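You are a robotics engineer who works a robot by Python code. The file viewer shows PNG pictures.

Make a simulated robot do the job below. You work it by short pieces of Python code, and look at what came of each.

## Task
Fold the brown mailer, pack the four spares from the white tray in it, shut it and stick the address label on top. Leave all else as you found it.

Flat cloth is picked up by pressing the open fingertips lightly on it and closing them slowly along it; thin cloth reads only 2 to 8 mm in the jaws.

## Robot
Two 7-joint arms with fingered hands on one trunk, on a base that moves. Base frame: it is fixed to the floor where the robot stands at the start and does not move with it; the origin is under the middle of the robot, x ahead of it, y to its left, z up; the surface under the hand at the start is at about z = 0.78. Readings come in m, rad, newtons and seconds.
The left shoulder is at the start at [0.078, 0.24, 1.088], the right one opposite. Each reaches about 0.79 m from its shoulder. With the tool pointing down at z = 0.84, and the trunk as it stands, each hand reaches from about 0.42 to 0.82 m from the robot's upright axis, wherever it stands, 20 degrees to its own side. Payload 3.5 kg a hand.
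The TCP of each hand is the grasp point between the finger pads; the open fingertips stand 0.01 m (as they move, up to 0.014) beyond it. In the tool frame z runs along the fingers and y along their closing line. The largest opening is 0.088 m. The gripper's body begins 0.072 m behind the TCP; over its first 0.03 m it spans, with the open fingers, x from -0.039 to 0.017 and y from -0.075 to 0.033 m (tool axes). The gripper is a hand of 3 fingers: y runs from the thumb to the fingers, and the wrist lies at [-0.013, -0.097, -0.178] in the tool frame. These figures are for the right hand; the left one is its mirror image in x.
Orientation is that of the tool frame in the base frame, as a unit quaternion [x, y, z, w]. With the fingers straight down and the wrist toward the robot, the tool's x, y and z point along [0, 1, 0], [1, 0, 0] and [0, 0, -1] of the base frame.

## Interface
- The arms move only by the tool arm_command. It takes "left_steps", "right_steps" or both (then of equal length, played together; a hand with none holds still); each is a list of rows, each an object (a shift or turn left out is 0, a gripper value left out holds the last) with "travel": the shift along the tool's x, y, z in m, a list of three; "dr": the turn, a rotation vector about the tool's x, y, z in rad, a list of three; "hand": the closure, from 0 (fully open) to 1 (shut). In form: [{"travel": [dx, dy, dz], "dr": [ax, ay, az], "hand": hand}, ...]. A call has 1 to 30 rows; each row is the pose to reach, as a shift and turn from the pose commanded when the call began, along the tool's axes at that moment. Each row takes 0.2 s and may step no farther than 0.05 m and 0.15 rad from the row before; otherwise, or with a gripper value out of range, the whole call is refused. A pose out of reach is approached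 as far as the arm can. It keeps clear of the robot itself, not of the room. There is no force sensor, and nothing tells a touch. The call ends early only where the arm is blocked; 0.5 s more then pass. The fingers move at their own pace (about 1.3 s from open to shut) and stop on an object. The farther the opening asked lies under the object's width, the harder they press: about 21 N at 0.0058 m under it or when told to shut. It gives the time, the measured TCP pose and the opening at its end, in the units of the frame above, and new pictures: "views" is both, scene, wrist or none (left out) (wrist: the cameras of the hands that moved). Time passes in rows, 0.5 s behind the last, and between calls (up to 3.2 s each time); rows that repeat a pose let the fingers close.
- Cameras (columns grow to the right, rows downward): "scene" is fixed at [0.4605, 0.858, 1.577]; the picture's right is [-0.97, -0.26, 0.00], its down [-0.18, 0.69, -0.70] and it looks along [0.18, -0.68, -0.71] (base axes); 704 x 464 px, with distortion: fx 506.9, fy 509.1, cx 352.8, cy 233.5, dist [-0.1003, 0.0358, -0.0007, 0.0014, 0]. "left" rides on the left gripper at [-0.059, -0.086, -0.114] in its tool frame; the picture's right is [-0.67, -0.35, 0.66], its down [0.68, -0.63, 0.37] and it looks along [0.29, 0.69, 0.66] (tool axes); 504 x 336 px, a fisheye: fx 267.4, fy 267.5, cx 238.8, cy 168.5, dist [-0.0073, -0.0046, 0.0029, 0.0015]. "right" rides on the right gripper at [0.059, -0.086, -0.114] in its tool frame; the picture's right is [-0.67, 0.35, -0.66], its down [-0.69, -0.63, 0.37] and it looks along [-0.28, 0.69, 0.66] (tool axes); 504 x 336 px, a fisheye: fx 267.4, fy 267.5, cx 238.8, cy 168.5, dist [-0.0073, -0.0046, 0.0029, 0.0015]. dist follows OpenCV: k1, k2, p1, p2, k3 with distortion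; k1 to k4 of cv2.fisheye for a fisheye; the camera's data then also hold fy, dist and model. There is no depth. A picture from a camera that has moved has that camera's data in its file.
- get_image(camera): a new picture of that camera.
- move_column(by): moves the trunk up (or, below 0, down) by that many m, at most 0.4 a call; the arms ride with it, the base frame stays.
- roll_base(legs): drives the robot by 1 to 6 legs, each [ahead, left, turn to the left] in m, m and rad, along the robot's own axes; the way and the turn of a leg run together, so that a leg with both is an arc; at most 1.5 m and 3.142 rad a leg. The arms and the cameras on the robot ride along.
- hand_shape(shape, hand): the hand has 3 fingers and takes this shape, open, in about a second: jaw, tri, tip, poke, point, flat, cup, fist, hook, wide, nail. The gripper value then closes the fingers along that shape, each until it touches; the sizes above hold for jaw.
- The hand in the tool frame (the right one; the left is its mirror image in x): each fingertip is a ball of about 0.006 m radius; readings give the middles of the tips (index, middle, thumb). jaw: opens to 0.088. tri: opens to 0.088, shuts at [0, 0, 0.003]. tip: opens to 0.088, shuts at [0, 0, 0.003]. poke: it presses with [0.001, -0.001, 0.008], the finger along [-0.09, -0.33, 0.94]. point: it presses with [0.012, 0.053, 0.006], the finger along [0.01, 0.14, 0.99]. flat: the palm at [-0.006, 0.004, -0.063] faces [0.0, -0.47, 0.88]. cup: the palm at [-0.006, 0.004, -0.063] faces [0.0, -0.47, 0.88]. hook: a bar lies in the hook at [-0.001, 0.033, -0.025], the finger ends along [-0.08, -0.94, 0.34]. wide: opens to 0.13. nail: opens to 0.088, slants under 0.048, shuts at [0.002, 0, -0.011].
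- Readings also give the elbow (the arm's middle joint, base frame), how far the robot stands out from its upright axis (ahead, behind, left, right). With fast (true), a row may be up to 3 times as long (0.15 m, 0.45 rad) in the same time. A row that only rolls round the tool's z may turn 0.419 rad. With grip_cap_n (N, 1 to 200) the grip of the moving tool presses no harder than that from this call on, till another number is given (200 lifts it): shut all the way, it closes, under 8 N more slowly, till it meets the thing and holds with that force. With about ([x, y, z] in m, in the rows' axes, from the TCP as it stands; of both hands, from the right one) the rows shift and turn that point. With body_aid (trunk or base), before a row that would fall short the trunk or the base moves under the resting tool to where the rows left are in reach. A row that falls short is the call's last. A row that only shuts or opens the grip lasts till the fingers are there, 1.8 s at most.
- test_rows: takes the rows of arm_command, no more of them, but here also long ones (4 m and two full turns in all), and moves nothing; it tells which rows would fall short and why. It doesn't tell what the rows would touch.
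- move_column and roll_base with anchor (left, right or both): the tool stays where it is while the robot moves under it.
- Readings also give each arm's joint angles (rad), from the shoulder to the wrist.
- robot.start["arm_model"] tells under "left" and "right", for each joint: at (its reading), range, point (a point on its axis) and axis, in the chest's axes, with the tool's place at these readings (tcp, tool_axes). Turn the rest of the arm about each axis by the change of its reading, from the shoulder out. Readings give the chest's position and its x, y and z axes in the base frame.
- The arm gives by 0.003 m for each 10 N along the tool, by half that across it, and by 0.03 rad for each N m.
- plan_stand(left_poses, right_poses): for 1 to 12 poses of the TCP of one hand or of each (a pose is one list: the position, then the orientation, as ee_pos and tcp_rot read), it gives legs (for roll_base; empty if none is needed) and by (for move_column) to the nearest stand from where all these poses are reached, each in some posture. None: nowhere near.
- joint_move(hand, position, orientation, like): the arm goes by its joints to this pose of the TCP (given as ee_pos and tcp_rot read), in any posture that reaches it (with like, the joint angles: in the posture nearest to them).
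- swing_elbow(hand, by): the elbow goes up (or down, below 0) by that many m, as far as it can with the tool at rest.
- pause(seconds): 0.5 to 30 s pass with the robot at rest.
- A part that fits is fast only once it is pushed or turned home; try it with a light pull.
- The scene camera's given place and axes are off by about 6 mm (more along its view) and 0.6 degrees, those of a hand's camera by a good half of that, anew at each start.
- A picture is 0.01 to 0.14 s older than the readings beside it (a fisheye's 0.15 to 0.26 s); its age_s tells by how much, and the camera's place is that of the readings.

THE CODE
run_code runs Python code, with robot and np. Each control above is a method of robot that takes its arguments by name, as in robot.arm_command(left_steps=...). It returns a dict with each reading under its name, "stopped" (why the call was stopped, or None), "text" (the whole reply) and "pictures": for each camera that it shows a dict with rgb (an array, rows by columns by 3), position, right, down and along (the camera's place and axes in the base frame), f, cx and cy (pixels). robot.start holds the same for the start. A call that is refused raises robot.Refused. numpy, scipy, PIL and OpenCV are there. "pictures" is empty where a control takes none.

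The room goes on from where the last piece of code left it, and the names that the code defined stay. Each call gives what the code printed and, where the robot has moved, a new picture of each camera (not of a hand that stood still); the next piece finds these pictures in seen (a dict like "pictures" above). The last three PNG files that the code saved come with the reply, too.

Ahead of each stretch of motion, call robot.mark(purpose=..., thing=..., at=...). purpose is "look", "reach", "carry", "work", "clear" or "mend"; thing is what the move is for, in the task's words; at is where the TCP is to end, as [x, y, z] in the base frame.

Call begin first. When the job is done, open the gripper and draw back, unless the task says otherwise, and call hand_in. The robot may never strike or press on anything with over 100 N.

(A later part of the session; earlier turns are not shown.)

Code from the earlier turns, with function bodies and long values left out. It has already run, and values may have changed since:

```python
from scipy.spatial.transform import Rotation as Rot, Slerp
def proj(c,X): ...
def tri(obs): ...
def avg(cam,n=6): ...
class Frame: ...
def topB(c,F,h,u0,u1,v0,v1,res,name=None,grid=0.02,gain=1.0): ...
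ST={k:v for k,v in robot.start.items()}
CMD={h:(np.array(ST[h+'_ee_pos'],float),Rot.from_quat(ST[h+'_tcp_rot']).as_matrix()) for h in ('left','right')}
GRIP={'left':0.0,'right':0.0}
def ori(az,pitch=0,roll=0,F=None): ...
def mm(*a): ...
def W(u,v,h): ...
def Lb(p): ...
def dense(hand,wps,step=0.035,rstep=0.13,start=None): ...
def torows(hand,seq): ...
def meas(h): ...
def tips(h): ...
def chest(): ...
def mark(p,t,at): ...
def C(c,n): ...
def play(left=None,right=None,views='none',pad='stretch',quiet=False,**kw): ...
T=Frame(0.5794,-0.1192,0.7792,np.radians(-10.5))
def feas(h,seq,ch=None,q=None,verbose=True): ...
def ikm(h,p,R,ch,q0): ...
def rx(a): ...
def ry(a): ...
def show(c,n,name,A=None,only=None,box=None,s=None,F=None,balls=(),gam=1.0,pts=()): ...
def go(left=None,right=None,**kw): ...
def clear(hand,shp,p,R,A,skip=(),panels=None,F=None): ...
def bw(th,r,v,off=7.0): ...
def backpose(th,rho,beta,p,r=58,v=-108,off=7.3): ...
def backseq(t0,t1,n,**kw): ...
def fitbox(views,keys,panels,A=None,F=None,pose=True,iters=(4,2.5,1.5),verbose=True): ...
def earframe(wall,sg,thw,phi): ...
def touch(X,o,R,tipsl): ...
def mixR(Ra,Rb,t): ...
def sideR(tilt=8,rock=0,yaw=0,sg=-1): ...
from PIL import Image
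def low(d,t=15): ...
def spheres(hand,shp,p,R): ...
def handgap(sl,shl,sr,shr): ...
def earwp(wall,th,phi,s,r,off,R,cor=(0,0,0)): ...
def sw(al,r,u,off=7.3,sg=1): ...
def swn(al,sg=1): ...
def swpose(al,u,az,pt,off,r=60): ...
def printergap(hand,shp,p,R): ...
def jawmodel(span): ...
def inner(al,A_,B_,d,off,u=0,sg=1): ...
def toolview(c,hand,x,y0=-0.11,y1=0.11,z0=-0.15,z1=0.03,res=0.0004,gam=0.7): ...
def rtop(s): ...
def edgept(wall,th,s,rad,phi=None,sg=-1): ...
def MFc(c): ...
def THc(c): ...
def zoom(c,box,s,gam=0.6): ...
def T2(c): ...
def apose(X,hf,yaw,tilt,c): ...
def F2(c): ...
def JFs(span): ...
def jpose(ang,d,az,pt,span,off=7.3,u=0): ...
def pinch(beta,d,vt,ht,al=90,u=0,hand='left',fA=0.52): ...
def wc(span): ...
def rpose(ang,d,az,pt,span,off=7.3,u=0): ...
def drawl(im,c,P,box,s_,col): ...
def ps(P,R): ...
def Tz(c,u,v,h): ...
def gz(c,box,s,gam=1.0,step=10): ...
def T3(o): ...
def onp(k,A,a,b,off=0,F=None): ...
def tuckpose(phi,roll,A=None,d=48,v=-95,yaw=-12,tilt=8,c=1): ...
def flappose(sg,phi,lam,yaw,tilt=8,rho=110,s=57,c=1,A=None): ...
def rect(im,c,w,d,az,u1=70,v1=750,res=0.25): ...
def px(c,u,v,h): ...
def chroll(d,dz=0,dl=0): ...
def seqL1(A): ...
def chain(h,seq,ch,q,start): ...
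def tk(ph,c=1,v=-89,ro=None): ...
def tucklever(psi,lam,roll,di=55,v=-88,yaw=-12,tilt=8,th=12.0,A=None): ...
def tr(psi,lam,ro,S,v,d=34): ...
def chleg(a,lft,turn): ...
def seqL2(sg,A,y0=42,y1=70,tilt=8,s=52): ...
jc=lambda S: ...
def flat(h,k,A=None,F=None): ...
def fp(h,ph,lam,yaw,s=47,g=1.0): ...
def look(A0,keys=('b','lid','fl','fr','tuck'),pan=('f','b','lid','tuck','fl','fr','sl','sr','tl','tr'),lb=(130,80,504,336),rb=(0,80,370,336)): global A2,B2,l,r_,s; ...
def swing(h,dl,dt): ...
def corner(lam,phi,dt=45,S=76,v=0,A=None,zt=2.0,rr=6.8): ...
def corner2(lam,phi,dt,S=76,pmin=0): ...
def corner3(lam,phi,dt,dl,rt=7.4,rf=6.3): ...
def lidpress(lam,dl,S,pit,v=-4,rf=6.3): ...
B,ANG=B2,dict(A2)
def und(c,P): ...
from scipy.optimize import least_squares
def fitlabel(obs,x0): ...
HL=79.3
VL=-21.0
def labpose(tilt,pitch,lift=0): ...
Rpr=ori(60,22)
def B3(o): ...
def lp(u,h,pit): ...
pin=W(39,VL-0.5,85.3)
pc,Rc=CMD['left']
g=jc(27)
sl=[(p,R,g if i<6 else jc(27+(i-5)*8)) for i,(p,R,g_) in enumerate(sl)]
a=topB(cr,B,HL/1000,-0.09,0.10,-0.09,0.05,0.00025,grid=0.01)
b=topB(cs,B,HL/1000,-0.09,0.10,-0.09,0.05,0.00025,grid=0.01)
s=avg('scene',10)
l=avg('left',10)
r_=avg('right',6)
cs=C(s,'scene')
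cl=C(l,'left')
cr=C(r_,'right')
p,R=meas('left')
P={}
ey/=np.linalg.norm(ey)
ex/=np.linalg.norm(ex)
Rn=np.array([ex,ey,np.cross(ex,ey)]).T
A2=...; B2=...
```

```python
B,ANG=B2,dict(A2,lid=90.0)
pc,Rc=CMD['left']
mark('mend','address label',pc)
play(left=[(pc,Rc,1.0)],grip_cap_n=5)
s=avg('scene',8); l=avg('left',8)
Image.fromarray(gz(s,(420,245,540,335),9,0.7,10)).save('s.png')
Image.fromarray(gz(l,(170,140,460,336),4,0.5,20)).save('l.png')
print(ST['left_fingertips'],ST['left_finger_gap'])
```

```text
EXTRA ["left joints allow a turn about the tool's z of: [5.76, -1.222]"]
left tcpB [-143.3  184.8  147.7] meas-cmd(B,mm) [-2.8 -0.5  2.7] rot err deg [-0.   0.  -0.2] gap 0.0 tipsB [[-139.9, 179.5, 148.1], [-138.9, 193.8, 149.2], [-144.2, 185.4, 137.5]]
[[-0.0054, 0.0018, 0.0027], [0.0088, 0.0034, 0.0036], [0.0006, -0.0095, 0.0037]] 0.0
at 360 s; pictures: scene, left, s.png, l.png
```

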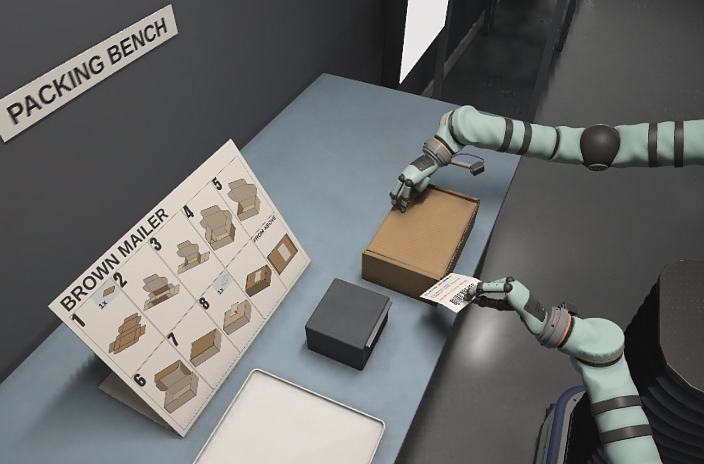

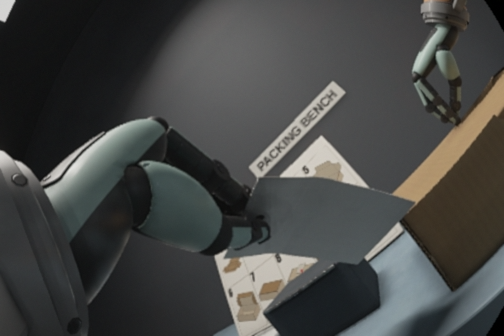

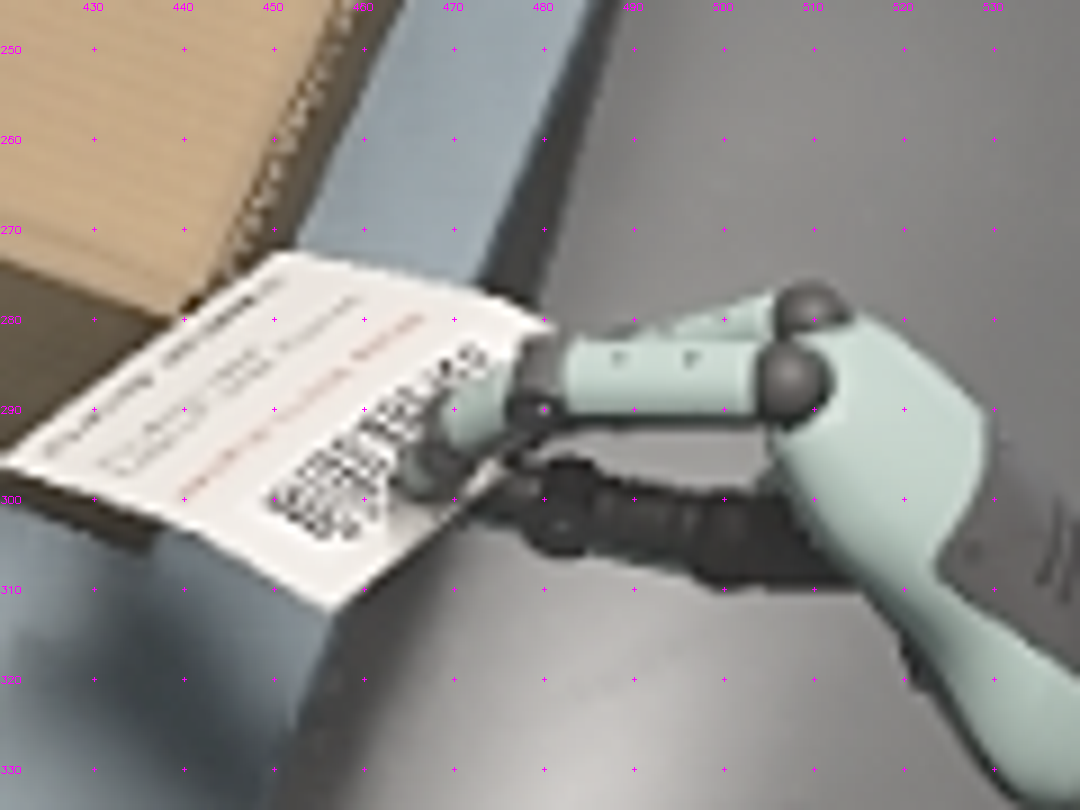

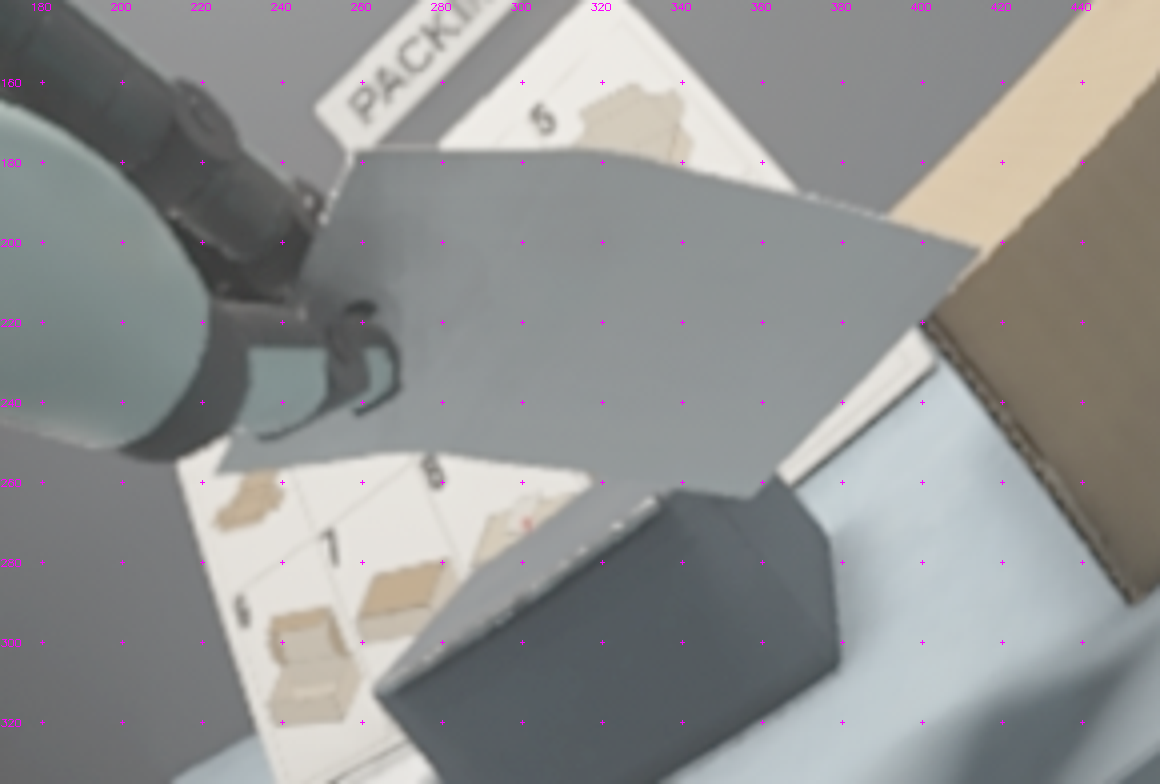

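```python
LS=38.6; LW=38.2
def labpts(p,R,a1,a2):
    """p: middle of the near edge; rows: near, hinge 1, hinge 2, far; columns: right, left"""
    c=[np.zeros(3)]; 
    for a in(0,a1,a1+a2): c.append(c[-1]+LS*np.array([np.cos(np.radians(a)),0,-np.sin(np.radians(a))]))
    return p+np.array([[q+[0,-LW,0],q+[0,LW,0]] for q in c])/1000@R.T
def fitlab3(obs,p0,R0,a=(12,3)):
    def res(x):
        P=labpts(x[:3],Rot.from_rotvec(x[3:6]).as_matrix(),x[6],x[7]); return np.concatenate([proj(c,P[i,j])-np.array(uv) for c,i,j,uv in obs])
    o=least_squares(res,np.r_[p0,Rot.from_matrix(R0).as_rotvec(),a],x_scale=[1e-3]*3+[0.02]*3+[1,1]); x=o.x; print('res',o.fun.round(1)); return x[:3],Rot.from_rotvec(x[3:6]).as_matrix(),x[6],x[7]
cs=C(s,'scene'); cl=C(l,'left'); p,R=meas('left')
obs=[(cs,0,1,(456.3,312.5)),(cs,1,1,(441,303.5)),(cs,3,1,(419.5,296)),(cs,3,0,(450.8,272.3)),(cs,1,0,(473,276.5)),(cl,0,0,(258.5,176.7)),(cl,0,1,(223,257.5)),(cl,1,0,(322,177)),(cl,1,1,(274,252.5)),(cl,3,0,(415.3,201.7)),(cl,3,1,(358,264.5))]
pN,RN,a1,a2=fitlab3(obs,p,Rn); print(a1,a2,Lb(labpts(pN,RN,a1,a2).reshape(-1,3)))
LIN3=(R.T@(pN-p),R.T@RN); print((LIN3[0]*1000).round(1),LIN3[1].round(2),'tips in label',((tips('left')-pN)@RN*1000).round(1))
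def handfor(un,hn,tilt,v=VL):
    """left TCP with the middle of the label's near edge at (un,v,hn), near panel tilted down by tilt"""
    Rl=B.R@ry(tilt); R=Rl@LIN3[1].T; return W(un,v,hn)-R@LIN3[0],R
def neared(al,tilt,uf=58,hl=81):
    """far panel flat, middle panel at al"""
    a,t=np.radians(al),np.radians(tilt); return uf-LS-LS*np.cos(a)-LS*np.cos(t),hl+LS*np.sin(a)+LS*np.sin(t)
ch=chest(); qr=np.array(ST['right_joint angles']); ql=np.array(ST['left_joint angles'])
for al,tilt in((15,30),(10,35),(5,40),(0,45)):
    p,R=handfor(*neared(al,tilt),tilt); print(al,tilt,Lb(p),(B.R.T@R[:,2]).round(2),ikm('left',p,R,ch,ql),low(clear('left',jawmodel(.012),p,R,ANG,panels=['lid','f','sr']),25),low(clear('left',jawmodel(.027),p,R,ANG,panels=['lid','f']),12))
    for az,pit,u in((60,22,38),(75,22,38),(90,22,38),(75,22,8),(90,22,8)):
        Rr=ori(az,pit); pr=W(u,VL,89); print('     ',az,pit,u,ikm('right',pr,Rr,ch,qr),handgap([(p,R,1)],jawmodel(.027),[(pr,Rr,1)],jawmodel(.012)))
```

```text
res [-1.5 -0.3 -1.1  0.2 -0.2  3.1 -0.2  2.5  0.4  0.6  0.1 -0.5 -0.4  1.   0.4 -0.4 -0.8  0.2  1.  -1.  -0.4 -1.8]
10.232262291857404 15.068091714290476 [[-163.4  157.7  153.5]
 [-128.9  224.5  140. ]
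 [-134.3  139.1  136.3]
 [ -99.7  205.9  122.9]
 [-108.8  121.3  113.4]
 [ -74.3  188.1   99.9]
 [ -90.3  105.7   83.4]
 [ -55.7  172.5   69.9]]
[ 6.4 -2.  -2. ] [[-0.51  0.86 -0.08]
 [-0.08  0.05  1.  ]
 [ 0.86  0.51  0.04]] tips in label [[ 9.7 -7.5  5. ]
 [ 3.2  5.2  5.4]
 [ 8.4 -2.4 -6.8]]
15 30 [-45.9 -25.3 110.2] [ 0.76  0.51 -0.4 ] 0.26(2) {'thumb': (17, 'f')} {'thumb': (11, 'lid')}
      60 22 38 0.75(2) [13]
      75 22 38 0.56(4) [43]
      90 22 38 X24 [54]
      75 22 8 0.70(2) [23]
      90 22 8 0.31(4) [26]
10 35 [-44.8 -25.3 109.2] [ 0.73  0.51 -0.46] 0.27(2) {'thumb': (17, 'lid')} {'thumb': (10, 'lid')}
      60 22 38 0.75(2) [11]
      75 22 38 0.56(4) [42]
      90 22 38 X24 [52]
      75 22 8 0.70(2) [22]
      90 22 8 0.31(4) [25]
5 40 [-43.3 -25.3 108.1] [ 0.68  0.51 -0.52] 0.28(2) {'thumb': (16, 'lid')} {'thumb': (10, 'lid')}
      60 22 38 0.75(2) [10]
      75 22 38 0.56(4) [40]
      90 22 38 X24 [51]
      75 22 8 0.70(2) [20]
      90 22 8 0.31(4) [24]
0 45 [-41.3 -25.3 106.8] [ 0.63  0.51 -0.58] 0.29(2) {'index': (23, 'lid'), 'thumb': (15, 'lid')} {'thumb': (9, 'lid')}
      60 22 38 0.75(2) [6]
      75 22 38 0.56(4) [39]
      90 22 38 X24 [49]
      75 22 8 0.70(2) [15]
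      90 22 8 0.31(4) [21]
at 360 s; pictures: none, as the robot has not moved
```

```python
Rpr=ori(75,22); pc,Rc=CMD['left']
pt,Rt=handfor(-43,150,18); p2,_=handfor(-46,166,18)
eL=B.R@mm(1.0,0,-2.2)
sl=dense('left',[(pc+B.R@mm(-4,0,16),Rc,1.0),(pc+B.R@mm(-2,-8,36),mixR(Rc,Rt,0.12),1.0,0.022),(p2+B.R@mm(-22,70,8),mixR(Rc,Rt,0.8),1.0,0.03),(p2+eL,Rt,1.0,0.022),(pt+eL,Rt,1.0,0.009)])
for p,R,g in sl:
    Q=Lb(labpts(p+R@LIN3[0],R@LIN3[1],11,12)[3]); print(Q.round(0).tolist(),end=' ')
pr,Rr=CMD['right']
srr=dense('right',[(pr+mm(0,0,10),Rr,1.0),(W(52,-36,142),Rpr,1.0,0.016)]); srr+=[srr[-1]]*(len(sl)-len(srr))
print(len(sl),handgap(sl,jawmodel(.012),srr,jawmodel(.012))); feas('left',sl); feas('right',srr)
print(robot.test_rows(left_steps=torows('left',sl),right_steps=torows('right',srr))['text'])
```

```text
[[-90.0, 106.0, 97.0], [-56.0, 173.0, 84.0]] [[-82.0, 102.0, 117.0], [-52.0, 172.0, 106.0]] [[-64.0, 85.0, 116.0], [-37.0, 156.0, 107.0]] [[-45.0, 67.0, 116.0], [-22.0, 140.0, 108.0]] [[-27.0, 50.0, 116.0], [-8.0, 124.0, 109.0]] [[-9.0, 33.0, 115.0], [6.0, 108.0, 110.0]] [[8.0, 17.0, 115.0], [20.0, 92.0, 112.0]] [[26.0, 0.0, 116.0], [33.0, 76.0, 113.0]] [[33.0, -15.0, 114.0], [38.0, 62.0, 112.0]] [[40.0, -30.0, 112.0], [44.0, 47.0, 111.0]] [[47.0, -44.0, 110.0], [49.0, 32.0, 109.0]] [[55.0, -59.0, 108.0], [55.0, 17.0, 108.0]] [[56.0, -59.0, 100.0], [56.0, 17.0, 100.0]] [[58.0, -59.0, 92.0], [58.0, 17.0, 92.0]] 14 [257, 253, 228, 204, 181, 156, 132, 109, 96, 84, 74, 64, 65, 64]
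  err 0.0 mm margin (np.float64(0.21), np.int64(4)) q [ 1.03 -0.16 -0.82  0.99 -0.91 -1.8   2.06] elbow [0.16 0.31 0.89]
  err 0.0 mm margin (np.float64(0.47), np.int64(4)) q [ 1.45  0.25  0.17  0.51  1.54 -1.59 -0.74] elbow [ 0.22 -0.06  1.03]
every row is in reach
left fingertips at the last pose, as now bent (base frame): [[0.479, 0.093, 0.929], [0.476, 0.106, 0.932], [0.475, 0.097, 0.92]]
right fingertips at the last pose, as now bent (base frame): [[0.556, 0.071, 0.92], [0.571, 0.066, 0.921], [0.563, 0.069, 0.923]]
at 360 s; pictures: scene
```

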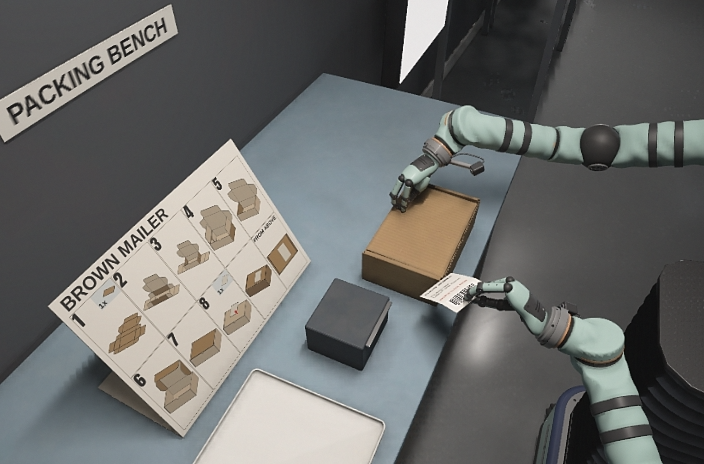

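```python
mark('mend','address label',pt)
go(left=sl,right=srr)
s=avg('scene',8); l=avg('left',8); r_=avg('right',8); print(ST['left_fingertips'],ST['right_fingertips'])
cs=C(s,'scene'); cl=C(l,'left'); cr=C(r_,'right')
p,R=meas('left'); Q=labpts(p+R@LIN3[0],R@LIN3[1],11,12); print(Lb(Q.reshape(-1,3)))
print(proj(cs,Q).round(1).tolist(),proj(cr,Q).round(1).tolist())
Image.fromarray(gz(s,(380,170,480,250),10,0.8,10)).save('s.png')
Image.fromarray(gz(r_,(40,60,280,336),3.8,0.8,20)).save('r.png')
```

```text
EXTRA ["left joints allow a turn about the tool's z of: [3.491, -0.175]", "right joints allow a turn about the tool's z of: [2.443, 0.0]"]
left tcpB [-36.9 -25.  151.3] meas-cmd(B,mm) [-0.3  0.4  2.5] rot err deg [-0.2  0.2 -0.3] gap 0.0 tipsB [[-32.4, -28.2, 149.7], [-38.2, -14.8, 155.0], [-37.6, -23.2, 142.6]]
right tcpB [ 52.9 -36.1 143.8] meas-cmd(B,mm) [ 0.9 -0.1  1.8] rot err deg [ 0.1 -0.2 -0.2] gap 0.0 tipsB [[48.3, -34.9, 141.1], [62.5, -36.8, 142.1], [55.7, -34.9, 144.8]]
[[-0.0052, -0.0006, 0.0025], [0.0097, 0.0038, 0.0032], [0.0012, -0.0085, 0.0024]] [[0.0047, -0.0011, 0.0025], [-0.0095, 0.0011, 0.0023], [-0.0024, 0.0021, -0.0002]]
[[-42.5 -58.8 150.5]
 [-42.   17.6 150.1]
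 [ -5.8 -59.1 138.4]
 [ -5.3  17.3 138.1]
 [ 27.9 -59.4 119.6]
 [ 28.4  17.  119.3]
 [ 57.  -59.6  94.2]
 [ 57.4  16.8  93.9]]
[[[458.5, 186.5], [445.8, 210.4]], [[440.2, 185.7], [426.8, 209.2]], [[423.6, 188.0], [409.7, 211.0]], [[409.6, 193.2], [395.3, 215.8]]] [[[73.2, 131.0], [125.9, 68.6]], [[132.7, 199.2], [157.9, 117.0]], [[168.3, 249.9], [177.9, 162.2]], [[181.7, 283.9], [185.4, 200.1]]]
at 364 s; pictures: scene, right, left, s.png, r.png
```

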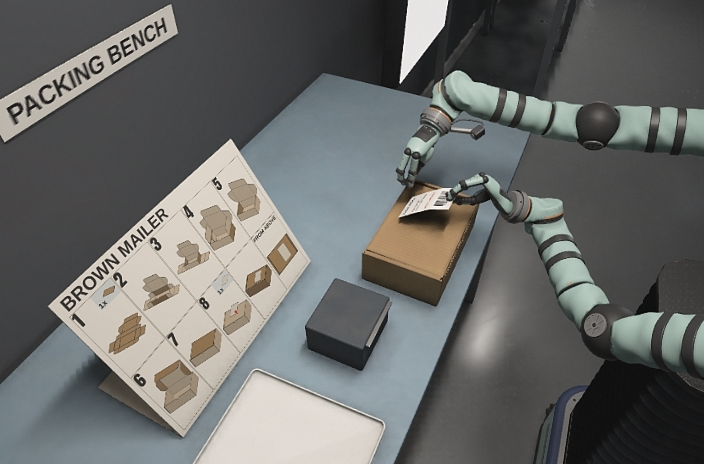

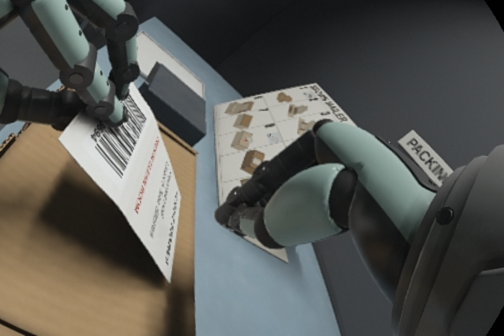

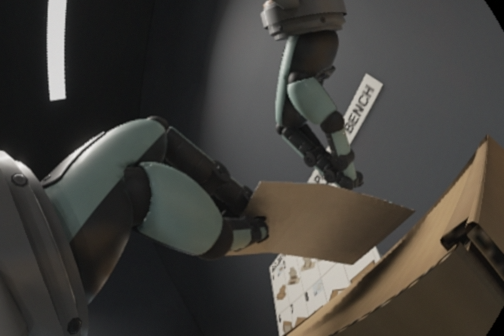

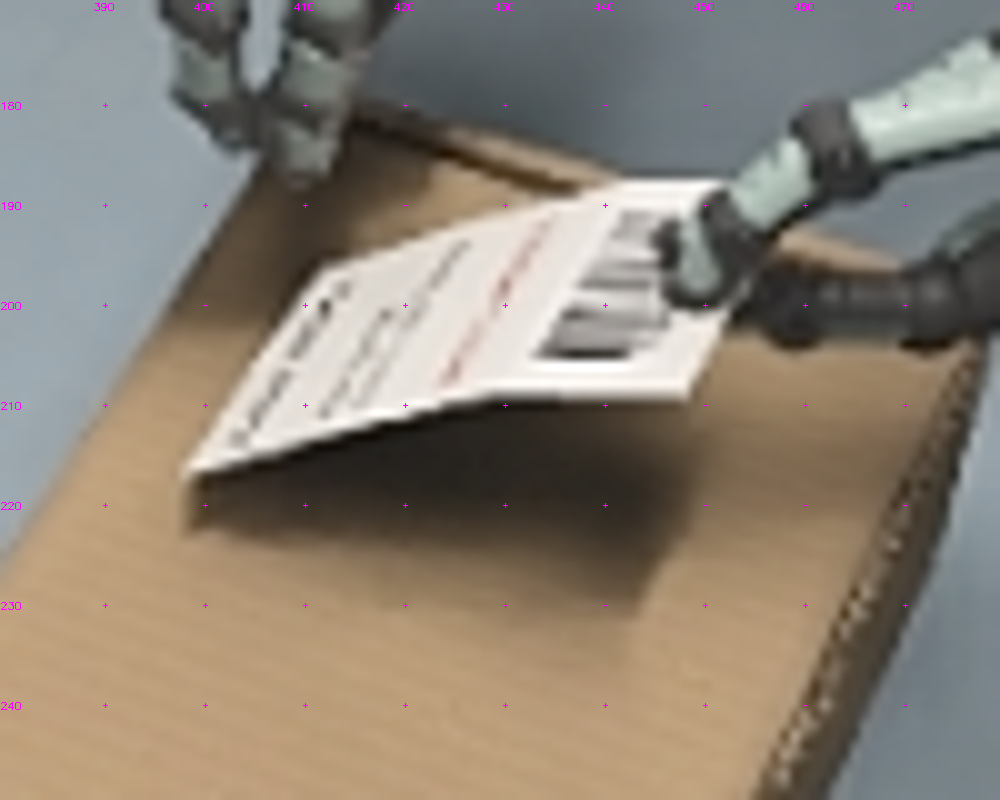

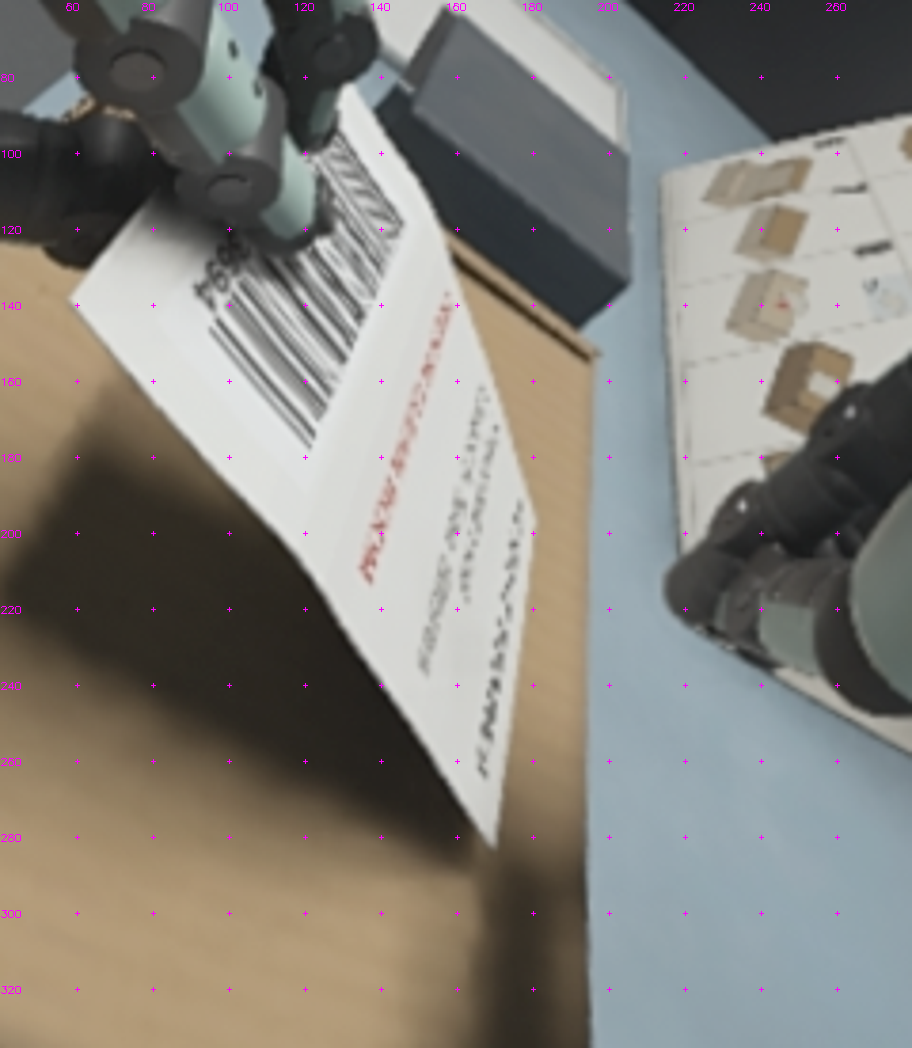

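```python
obs=[(cs,0,1,(448.3,209.3)),(cs,1,1,(429,208.8)),(cs,3,1,(397.8,217.3)),(cs,3,0,(411.5,196.3)),(cs,1,0,(442,187.3)),(cr,0,0,(57.5,138)),(cr,3,0,(170.3,283.5)),(cr,3,1,(180.7,196)),(cr,1,0,(119,207)),(cl,0,0,(260,180.5)),(cl,3,0,(414.5,211))]
pN,RN,a1,a2=fitlab3(obs,p+R@LIN3[0],R@LIN3[1]); Q=labpts(pN,RN,a1,a2); print(a1,a2,Lb(Q.reshape(-1,3)),Rot.from_matrix(B.R.T@RN).as_euler('ZYX',degrees=True).round(1))
print('tips in label',((tips('left')-pN)@RN*1000).round(1))
B2,A2=fitbox([('scene',s),('right',r_),('left',l)],['lid'],['f','b','lid','sl','sr','tl','tr'],iters=(1.5,1.0))
a=topB(cr,B,0.081,-0.1,0.11,-0.14,0.14,0.0004,grid=0.02); b=topB(cs,B,0.081,-0.1,0.11,-0.14,0.14,0.0004,grid=0.02)
Image.fromarray(np.hstack([a,b])).save('a.png')
```

```text
res [ 0.3 -0.2  0.5 -0.1  0.4 -0.8  0.5 -0.5  0.2  0.2  0.6  0.  -0.2 -1.8 -0.2 -1.3 -0.7 -2.   1.7 -0.   3.9 -1.7]
0.424048919355227 30.655637999798188 [[-45.9 -62.5 146.5]
 [-45.9  13.7 151.7]
 [ -9.6 -61.7 133.4]
 [ -9.6  14.6 138.6]
 [ 26.5 -60.8 120. ]
 [ 26.6  15.4 125.2]
 [ 50.8 -58.7  90. ]
 [ 50.9  17.5  95.3]] [ 1.4 19.9  4.2]
tips in label [[12.4 -3.7  5.4]
 [ 5.4 10.   7.5]
 [10.1  0.8 -3.4]]
fitbox shift [1.  0.2] yaw -10.77 {'lid': 92.2} 0.13
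at 364 s; pictures: a.png
```

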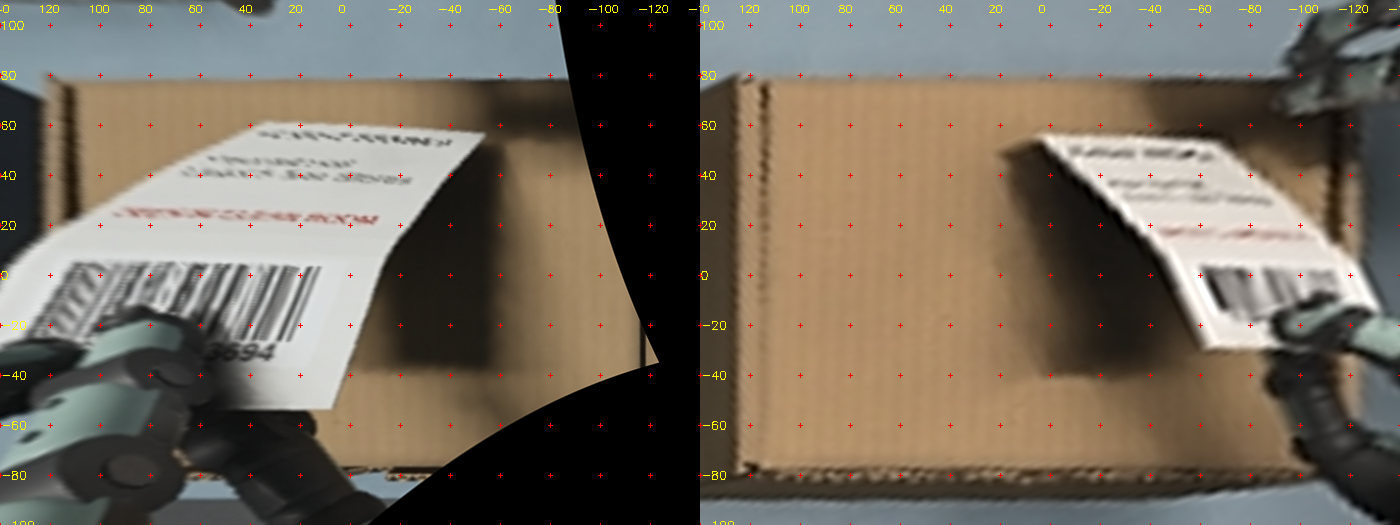

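```python
for k,o in(('FR',[(cs,411.5,196.3),(cr,170.3,283.5)]),('FL',[(cs,397.8,217.3),(cr,180.7,196)]),('KR',[(cs,442,187.3),(cr,119,207)]),('KL',[(cs,429,208.8),(cr,153,113)]),('NR',[(cr,57.5,138),(cl,260,180.5)]),('FR2',[(cr,170.3,283.5),(cl,414.5,211)])):
    print(k,B3(o))
print(Lb(cr['position']),Lb(cl['position']))
Image.fromarray(gz(l,(200,150,440,300),4.5,0.6,20)).save('l.png')
```

```text
FR (array([ 52. , -58.9,  88.3]), array([0.3, 0.3]))
FL (array([51.9, 18. , 93.7]), array([0.4, 0.4]))
KR (array([ -9.1, -62.3, 133.1]), array([0.1, 0.1]))
KL (array([ -9.5,  15.8, 139.1]), array([0.5, 0.5]))
NR (array([-46.4, -62.6, 146.6]), array([0.3, 0.3]))
FR2 (array([ 50.1, -58.3,  90.8]), array([2.1, 2.1]))
[ -37.8 -139.1  217.5] [-120.1 -136.5   91.5]
at 364 s; pictures: l.png
```

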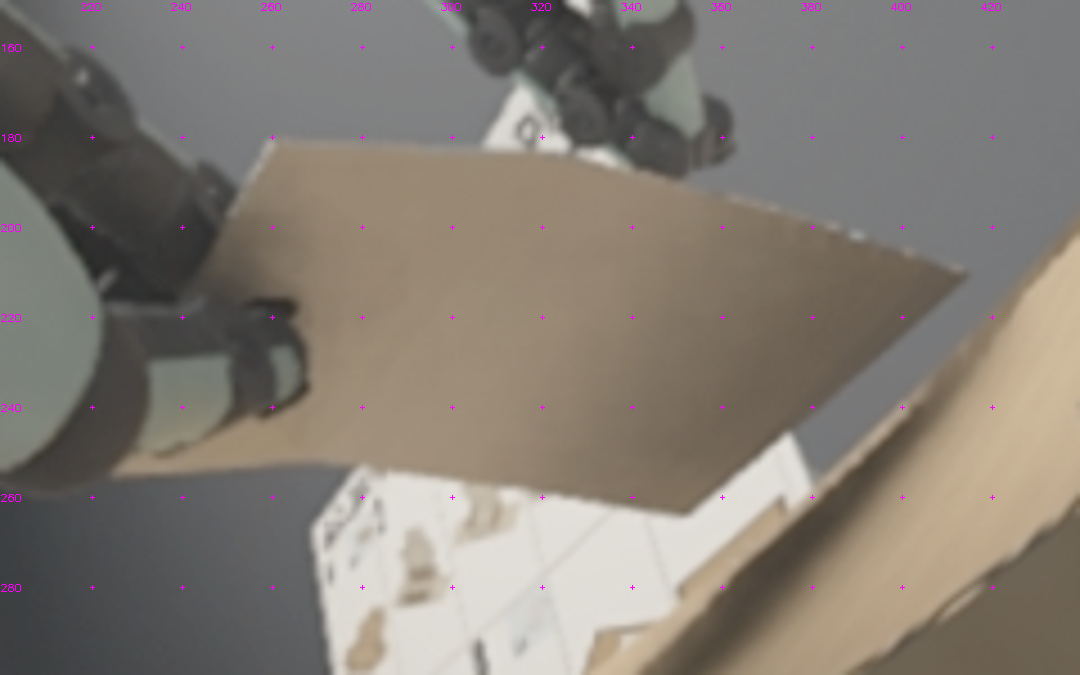

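```python
p,R=meas('left'); pN=W(-46.2,-24.4,149.3); RN=B.R@rx(4)@ry(19.7); print(Rot.from_matrix(B.R.T@RN).as_euler('ZYX',degrees=True).round(1))
LIN3=(R.T@(pN-p),R.T@RN); pc,Rc=CMD['left']; eL=pc-p; dRl=R.T@Rc
def hl(un,hn,t):
    p,R=handfor(un,hn,t); return (p+eL,R@dRl,1.0)
sl=[hl(-43,147,19.7),hl(-41.7,142,19.7),hl(-42.5,138,20),hl(-46,133,21.5),hl(-48.7,128,24),hl(-50.8,122,27),hl(-51.8,116,31),hl(-51.5,111,35),hl(-50.7,107.5,38.5)]
print([Lb(p).tolist() for p,R,g in sl]); print(low(clear('left',jawmodel(.024),*sl[-1][:2],ANG,panels=['lid','f','sr']),15))
srr=[(W(52,-36,142),Rpr,1.0),(W(50,-33,140),Rpr,1.0)]+[(W(u,v,h),Rpr,1.0) for u,v,h in((46,-28,134),(42,-24,127),(39,-22,120),(37,-21.5,113),(36,-21.5,107),(36,-21.5,101),(36,-21.5,97))]
print(handgap(sl,jawmodel(.012),srr,jawmodel(.012)))
go(left=sl,right=srr)
s=avg('scene',6); l=avg('left',6); r_=avg('right',6); print(ST['left_fingertips'],ST['right_fingertips'])
cs=C(s,'scene'); cl=C(l,'left'); cr=C(r_,'right')
def tops():
    a=topB(cr,B,0.081,-0.09,0.10,-0.09,0.05,0.00025,grid=0.01); b=topB(cs,B,0.081,-0.09,0.10,-0.09,0.05,0.00025,grid=0.01)
    Image.fromarray(np.hstack([a,b])).save('a.png')
    Image.fromarray(zoom(r_,(0,20,300,320),3.3,0.8)).save('r.png')
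    Image.fromarray(zoom(l,(170,120,450,320),4,0.6)).save('l.png')
tops()
```

```text
[ 1.4 19.7  4.2]
[[-33.5, -21.8, 146.5], [-32.2, -21.8, 141.5], [-33.0, -21.8, 137.5], [-36.4, -21.8, 132.2], [-39.0, -21.8, 126.8], [-41.1, -21.8, 120.3], [-42.0, -21.8, 113.7], [-41.8, -21.8, 108.0], [-41.0, -21.8, 103.9]]
{'thumb': (6, 'lid')}
[63, 59, 54, 52, 51, 51, 50, 50, 48]
EXTRA ["left joints allow a turn about the tool's z of: [3.316, -0.349]", "right joints allow a turn about the tool's z of: [2.618, -0.175]"]
left tcpB [-42.2 -22.1 105.5] meas-cmd(B,mm) [-1.2 -0.3  1.6] rot err deg [ 0.  -0.1 -0.3] gap 0.0 tipsB [[-36.5, -24.3, 104.1], [-42.9, -12.3, 108.9], [-45.7, -22.2, 98.3]]
right tcpB [ 35.6 -21.5  97.6] meas-cmd(B,mm) [-0.4 -0.   0.6] rot err deg [ 0.1 -0.2 -0.2] gap 0.0 tipsB [[31.1, -20.3, 94.9], [45.3, -22.2, 95.9], [38.4, -20.3, 98.6]]
[[-0.0048, 0.0016, 0.0036], [0.0094, 0.0036, 0.0025], [0.0003, -0.0079, 0.0012]] [[0.0047, -0.0011, 0.0025], [-0.0095, 0.0011, 0.0023], [-0.0024, 0.0021, -0.0002]]
at 366 s; pictures: scene, right, left, a.png, r.png, l.png
```

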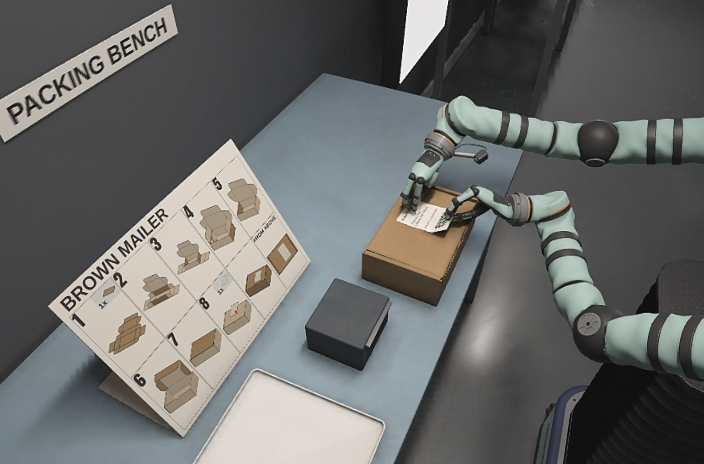

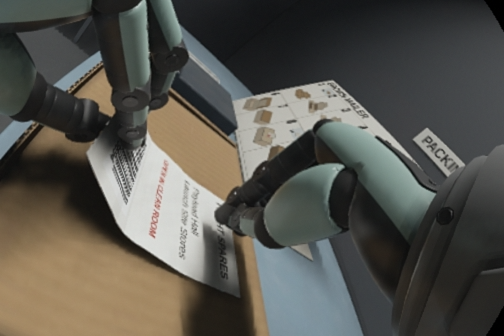

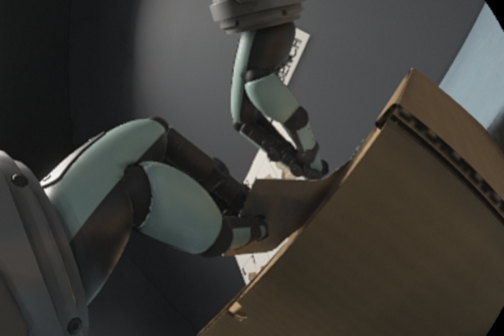

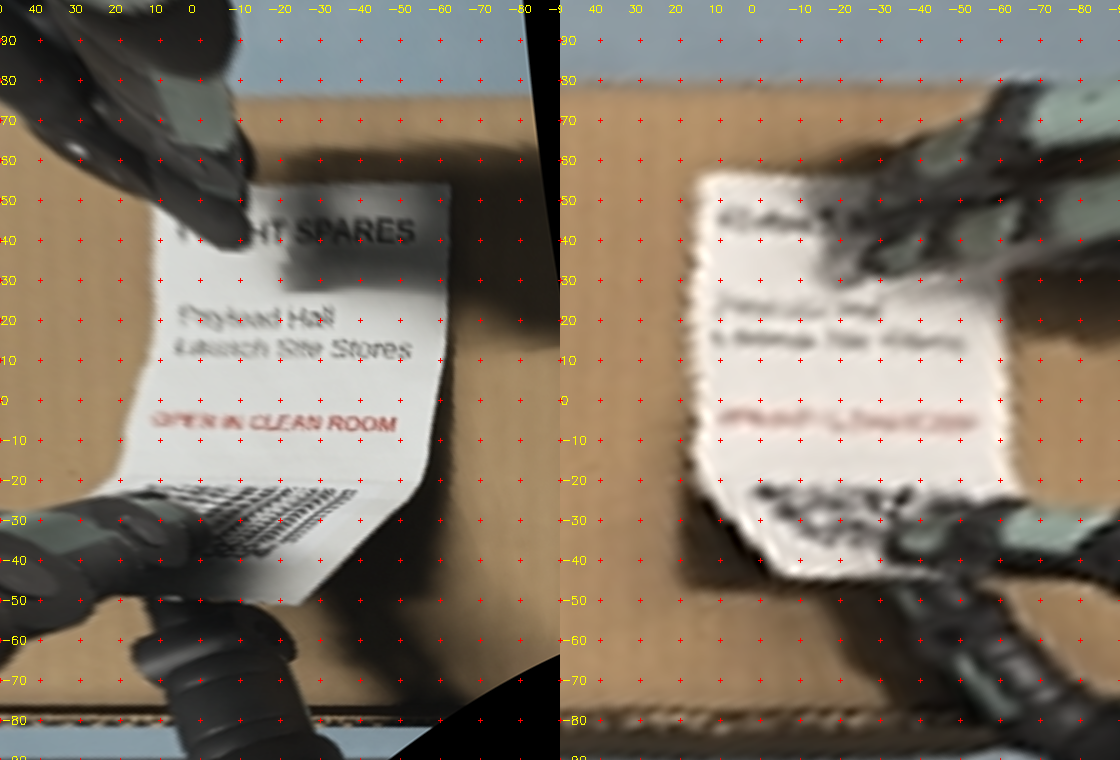

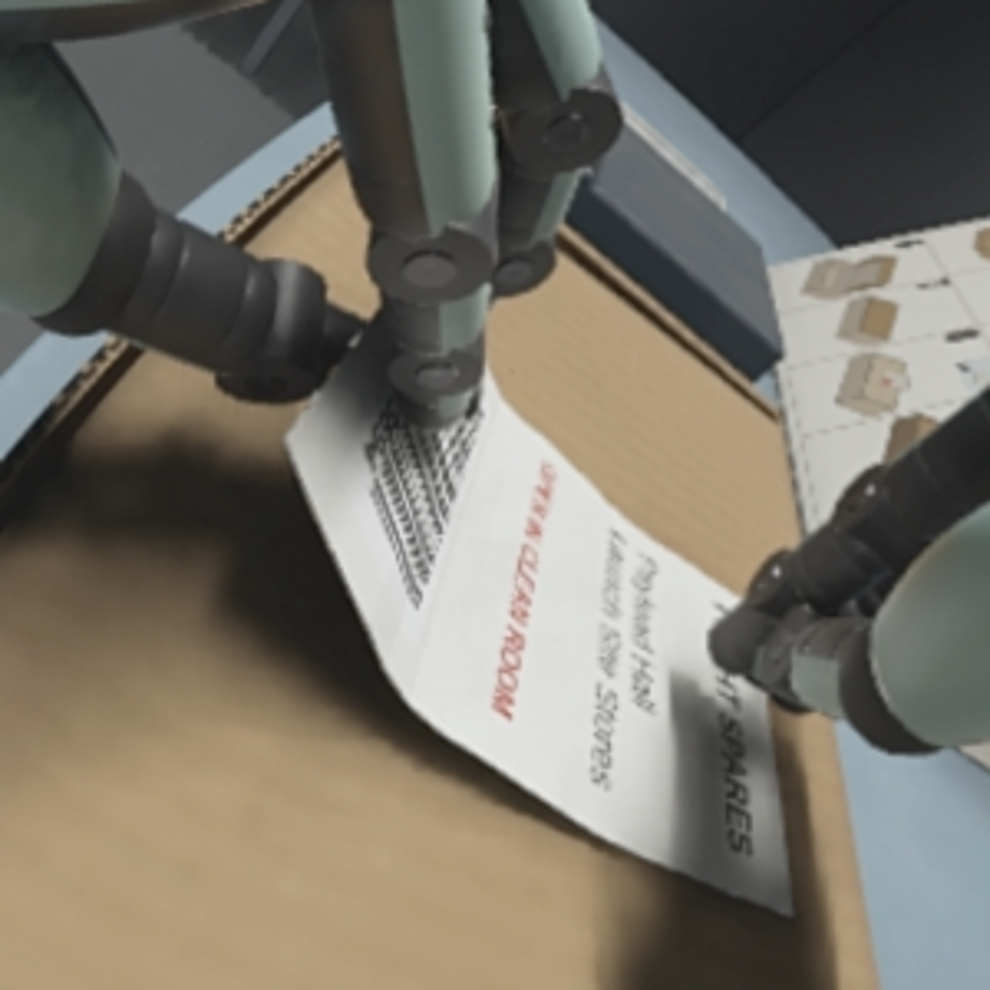

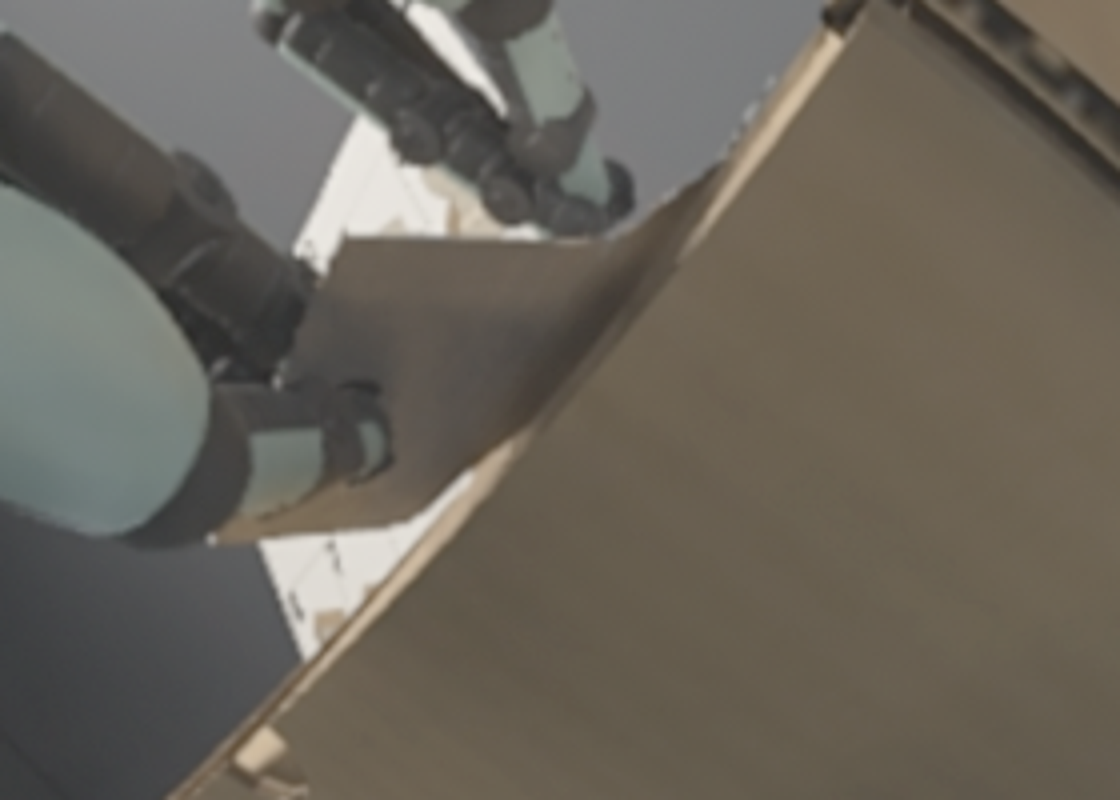

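```python
pin=W(34,-22.5,85.8)
mark('work','address label',pin)
go(right=[(W(34.5,-22.5,91),Rpr,1.0),(W(34,-22.5,88),Rpr,1.0),(pin,Rpr,1.0),(pin,Rpr,1.0),(pin,Rpr,1.0)])
print(ST['right_fingertips'])
pc,Rc=CMD['left']
play(left=[(pc,Rc,jc(25))])
s=avg('scene',6); l=avg('left',6); r_=avg('right',6); print(ST['left_fingertips'],ST['right_fingertips'])
cs=C(s,'scene'); cl=C(l,'left'); cr=C(r_,'right'); tops()
```

```text
EXTRA ["right joints allow a turn about the tool's z of: [1.92, -0.175]"]
right tcpB [ 33.4 -23.2  90.1] meas-cmd(B,mm) [-0.6 -0.7  4.3] rot err deg [ 0.2 -0.5 -0.1] gap 0.0 tipsB [[28.8, -22.0, 87.3], [43.1, -23.8, 88.5], [36.2, -22.0, 91.1]]
[[0.0047, -0.0011, 0.0025], [-0.0095, 0.0011, 0.0023], [-0.0024, 0.0021, -0.0002]]
EXTRA ["left joints allow a turn about the tool's z of: [3.316, -0.349]"]
left tcpB [-42.7 -21.1 106.8] meas-cmd(B,mm) [-1.7  0.7  2.9] rot err deg [-0.  -0.2 -0.4] gap 0.0177 tipsB [[-32.5, -22.3, 113.2], [-39.2, -10.0, 117.1], [-50.0, -22.9, 91.3]]
[[-0.0047, 0.0106, 0.0033], [0.0098, 0.0118, 0.0026], [-0.0008, -0.0171, 0.0019]] [[0.0047, -0.0011, 0.0025], [-0.0095, 0.0011, 0.0023], [-0.0024, 0.0021, -0.0002]]
at 369 s; pictures: scene, right, left, a.png, r.png, l.png
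```

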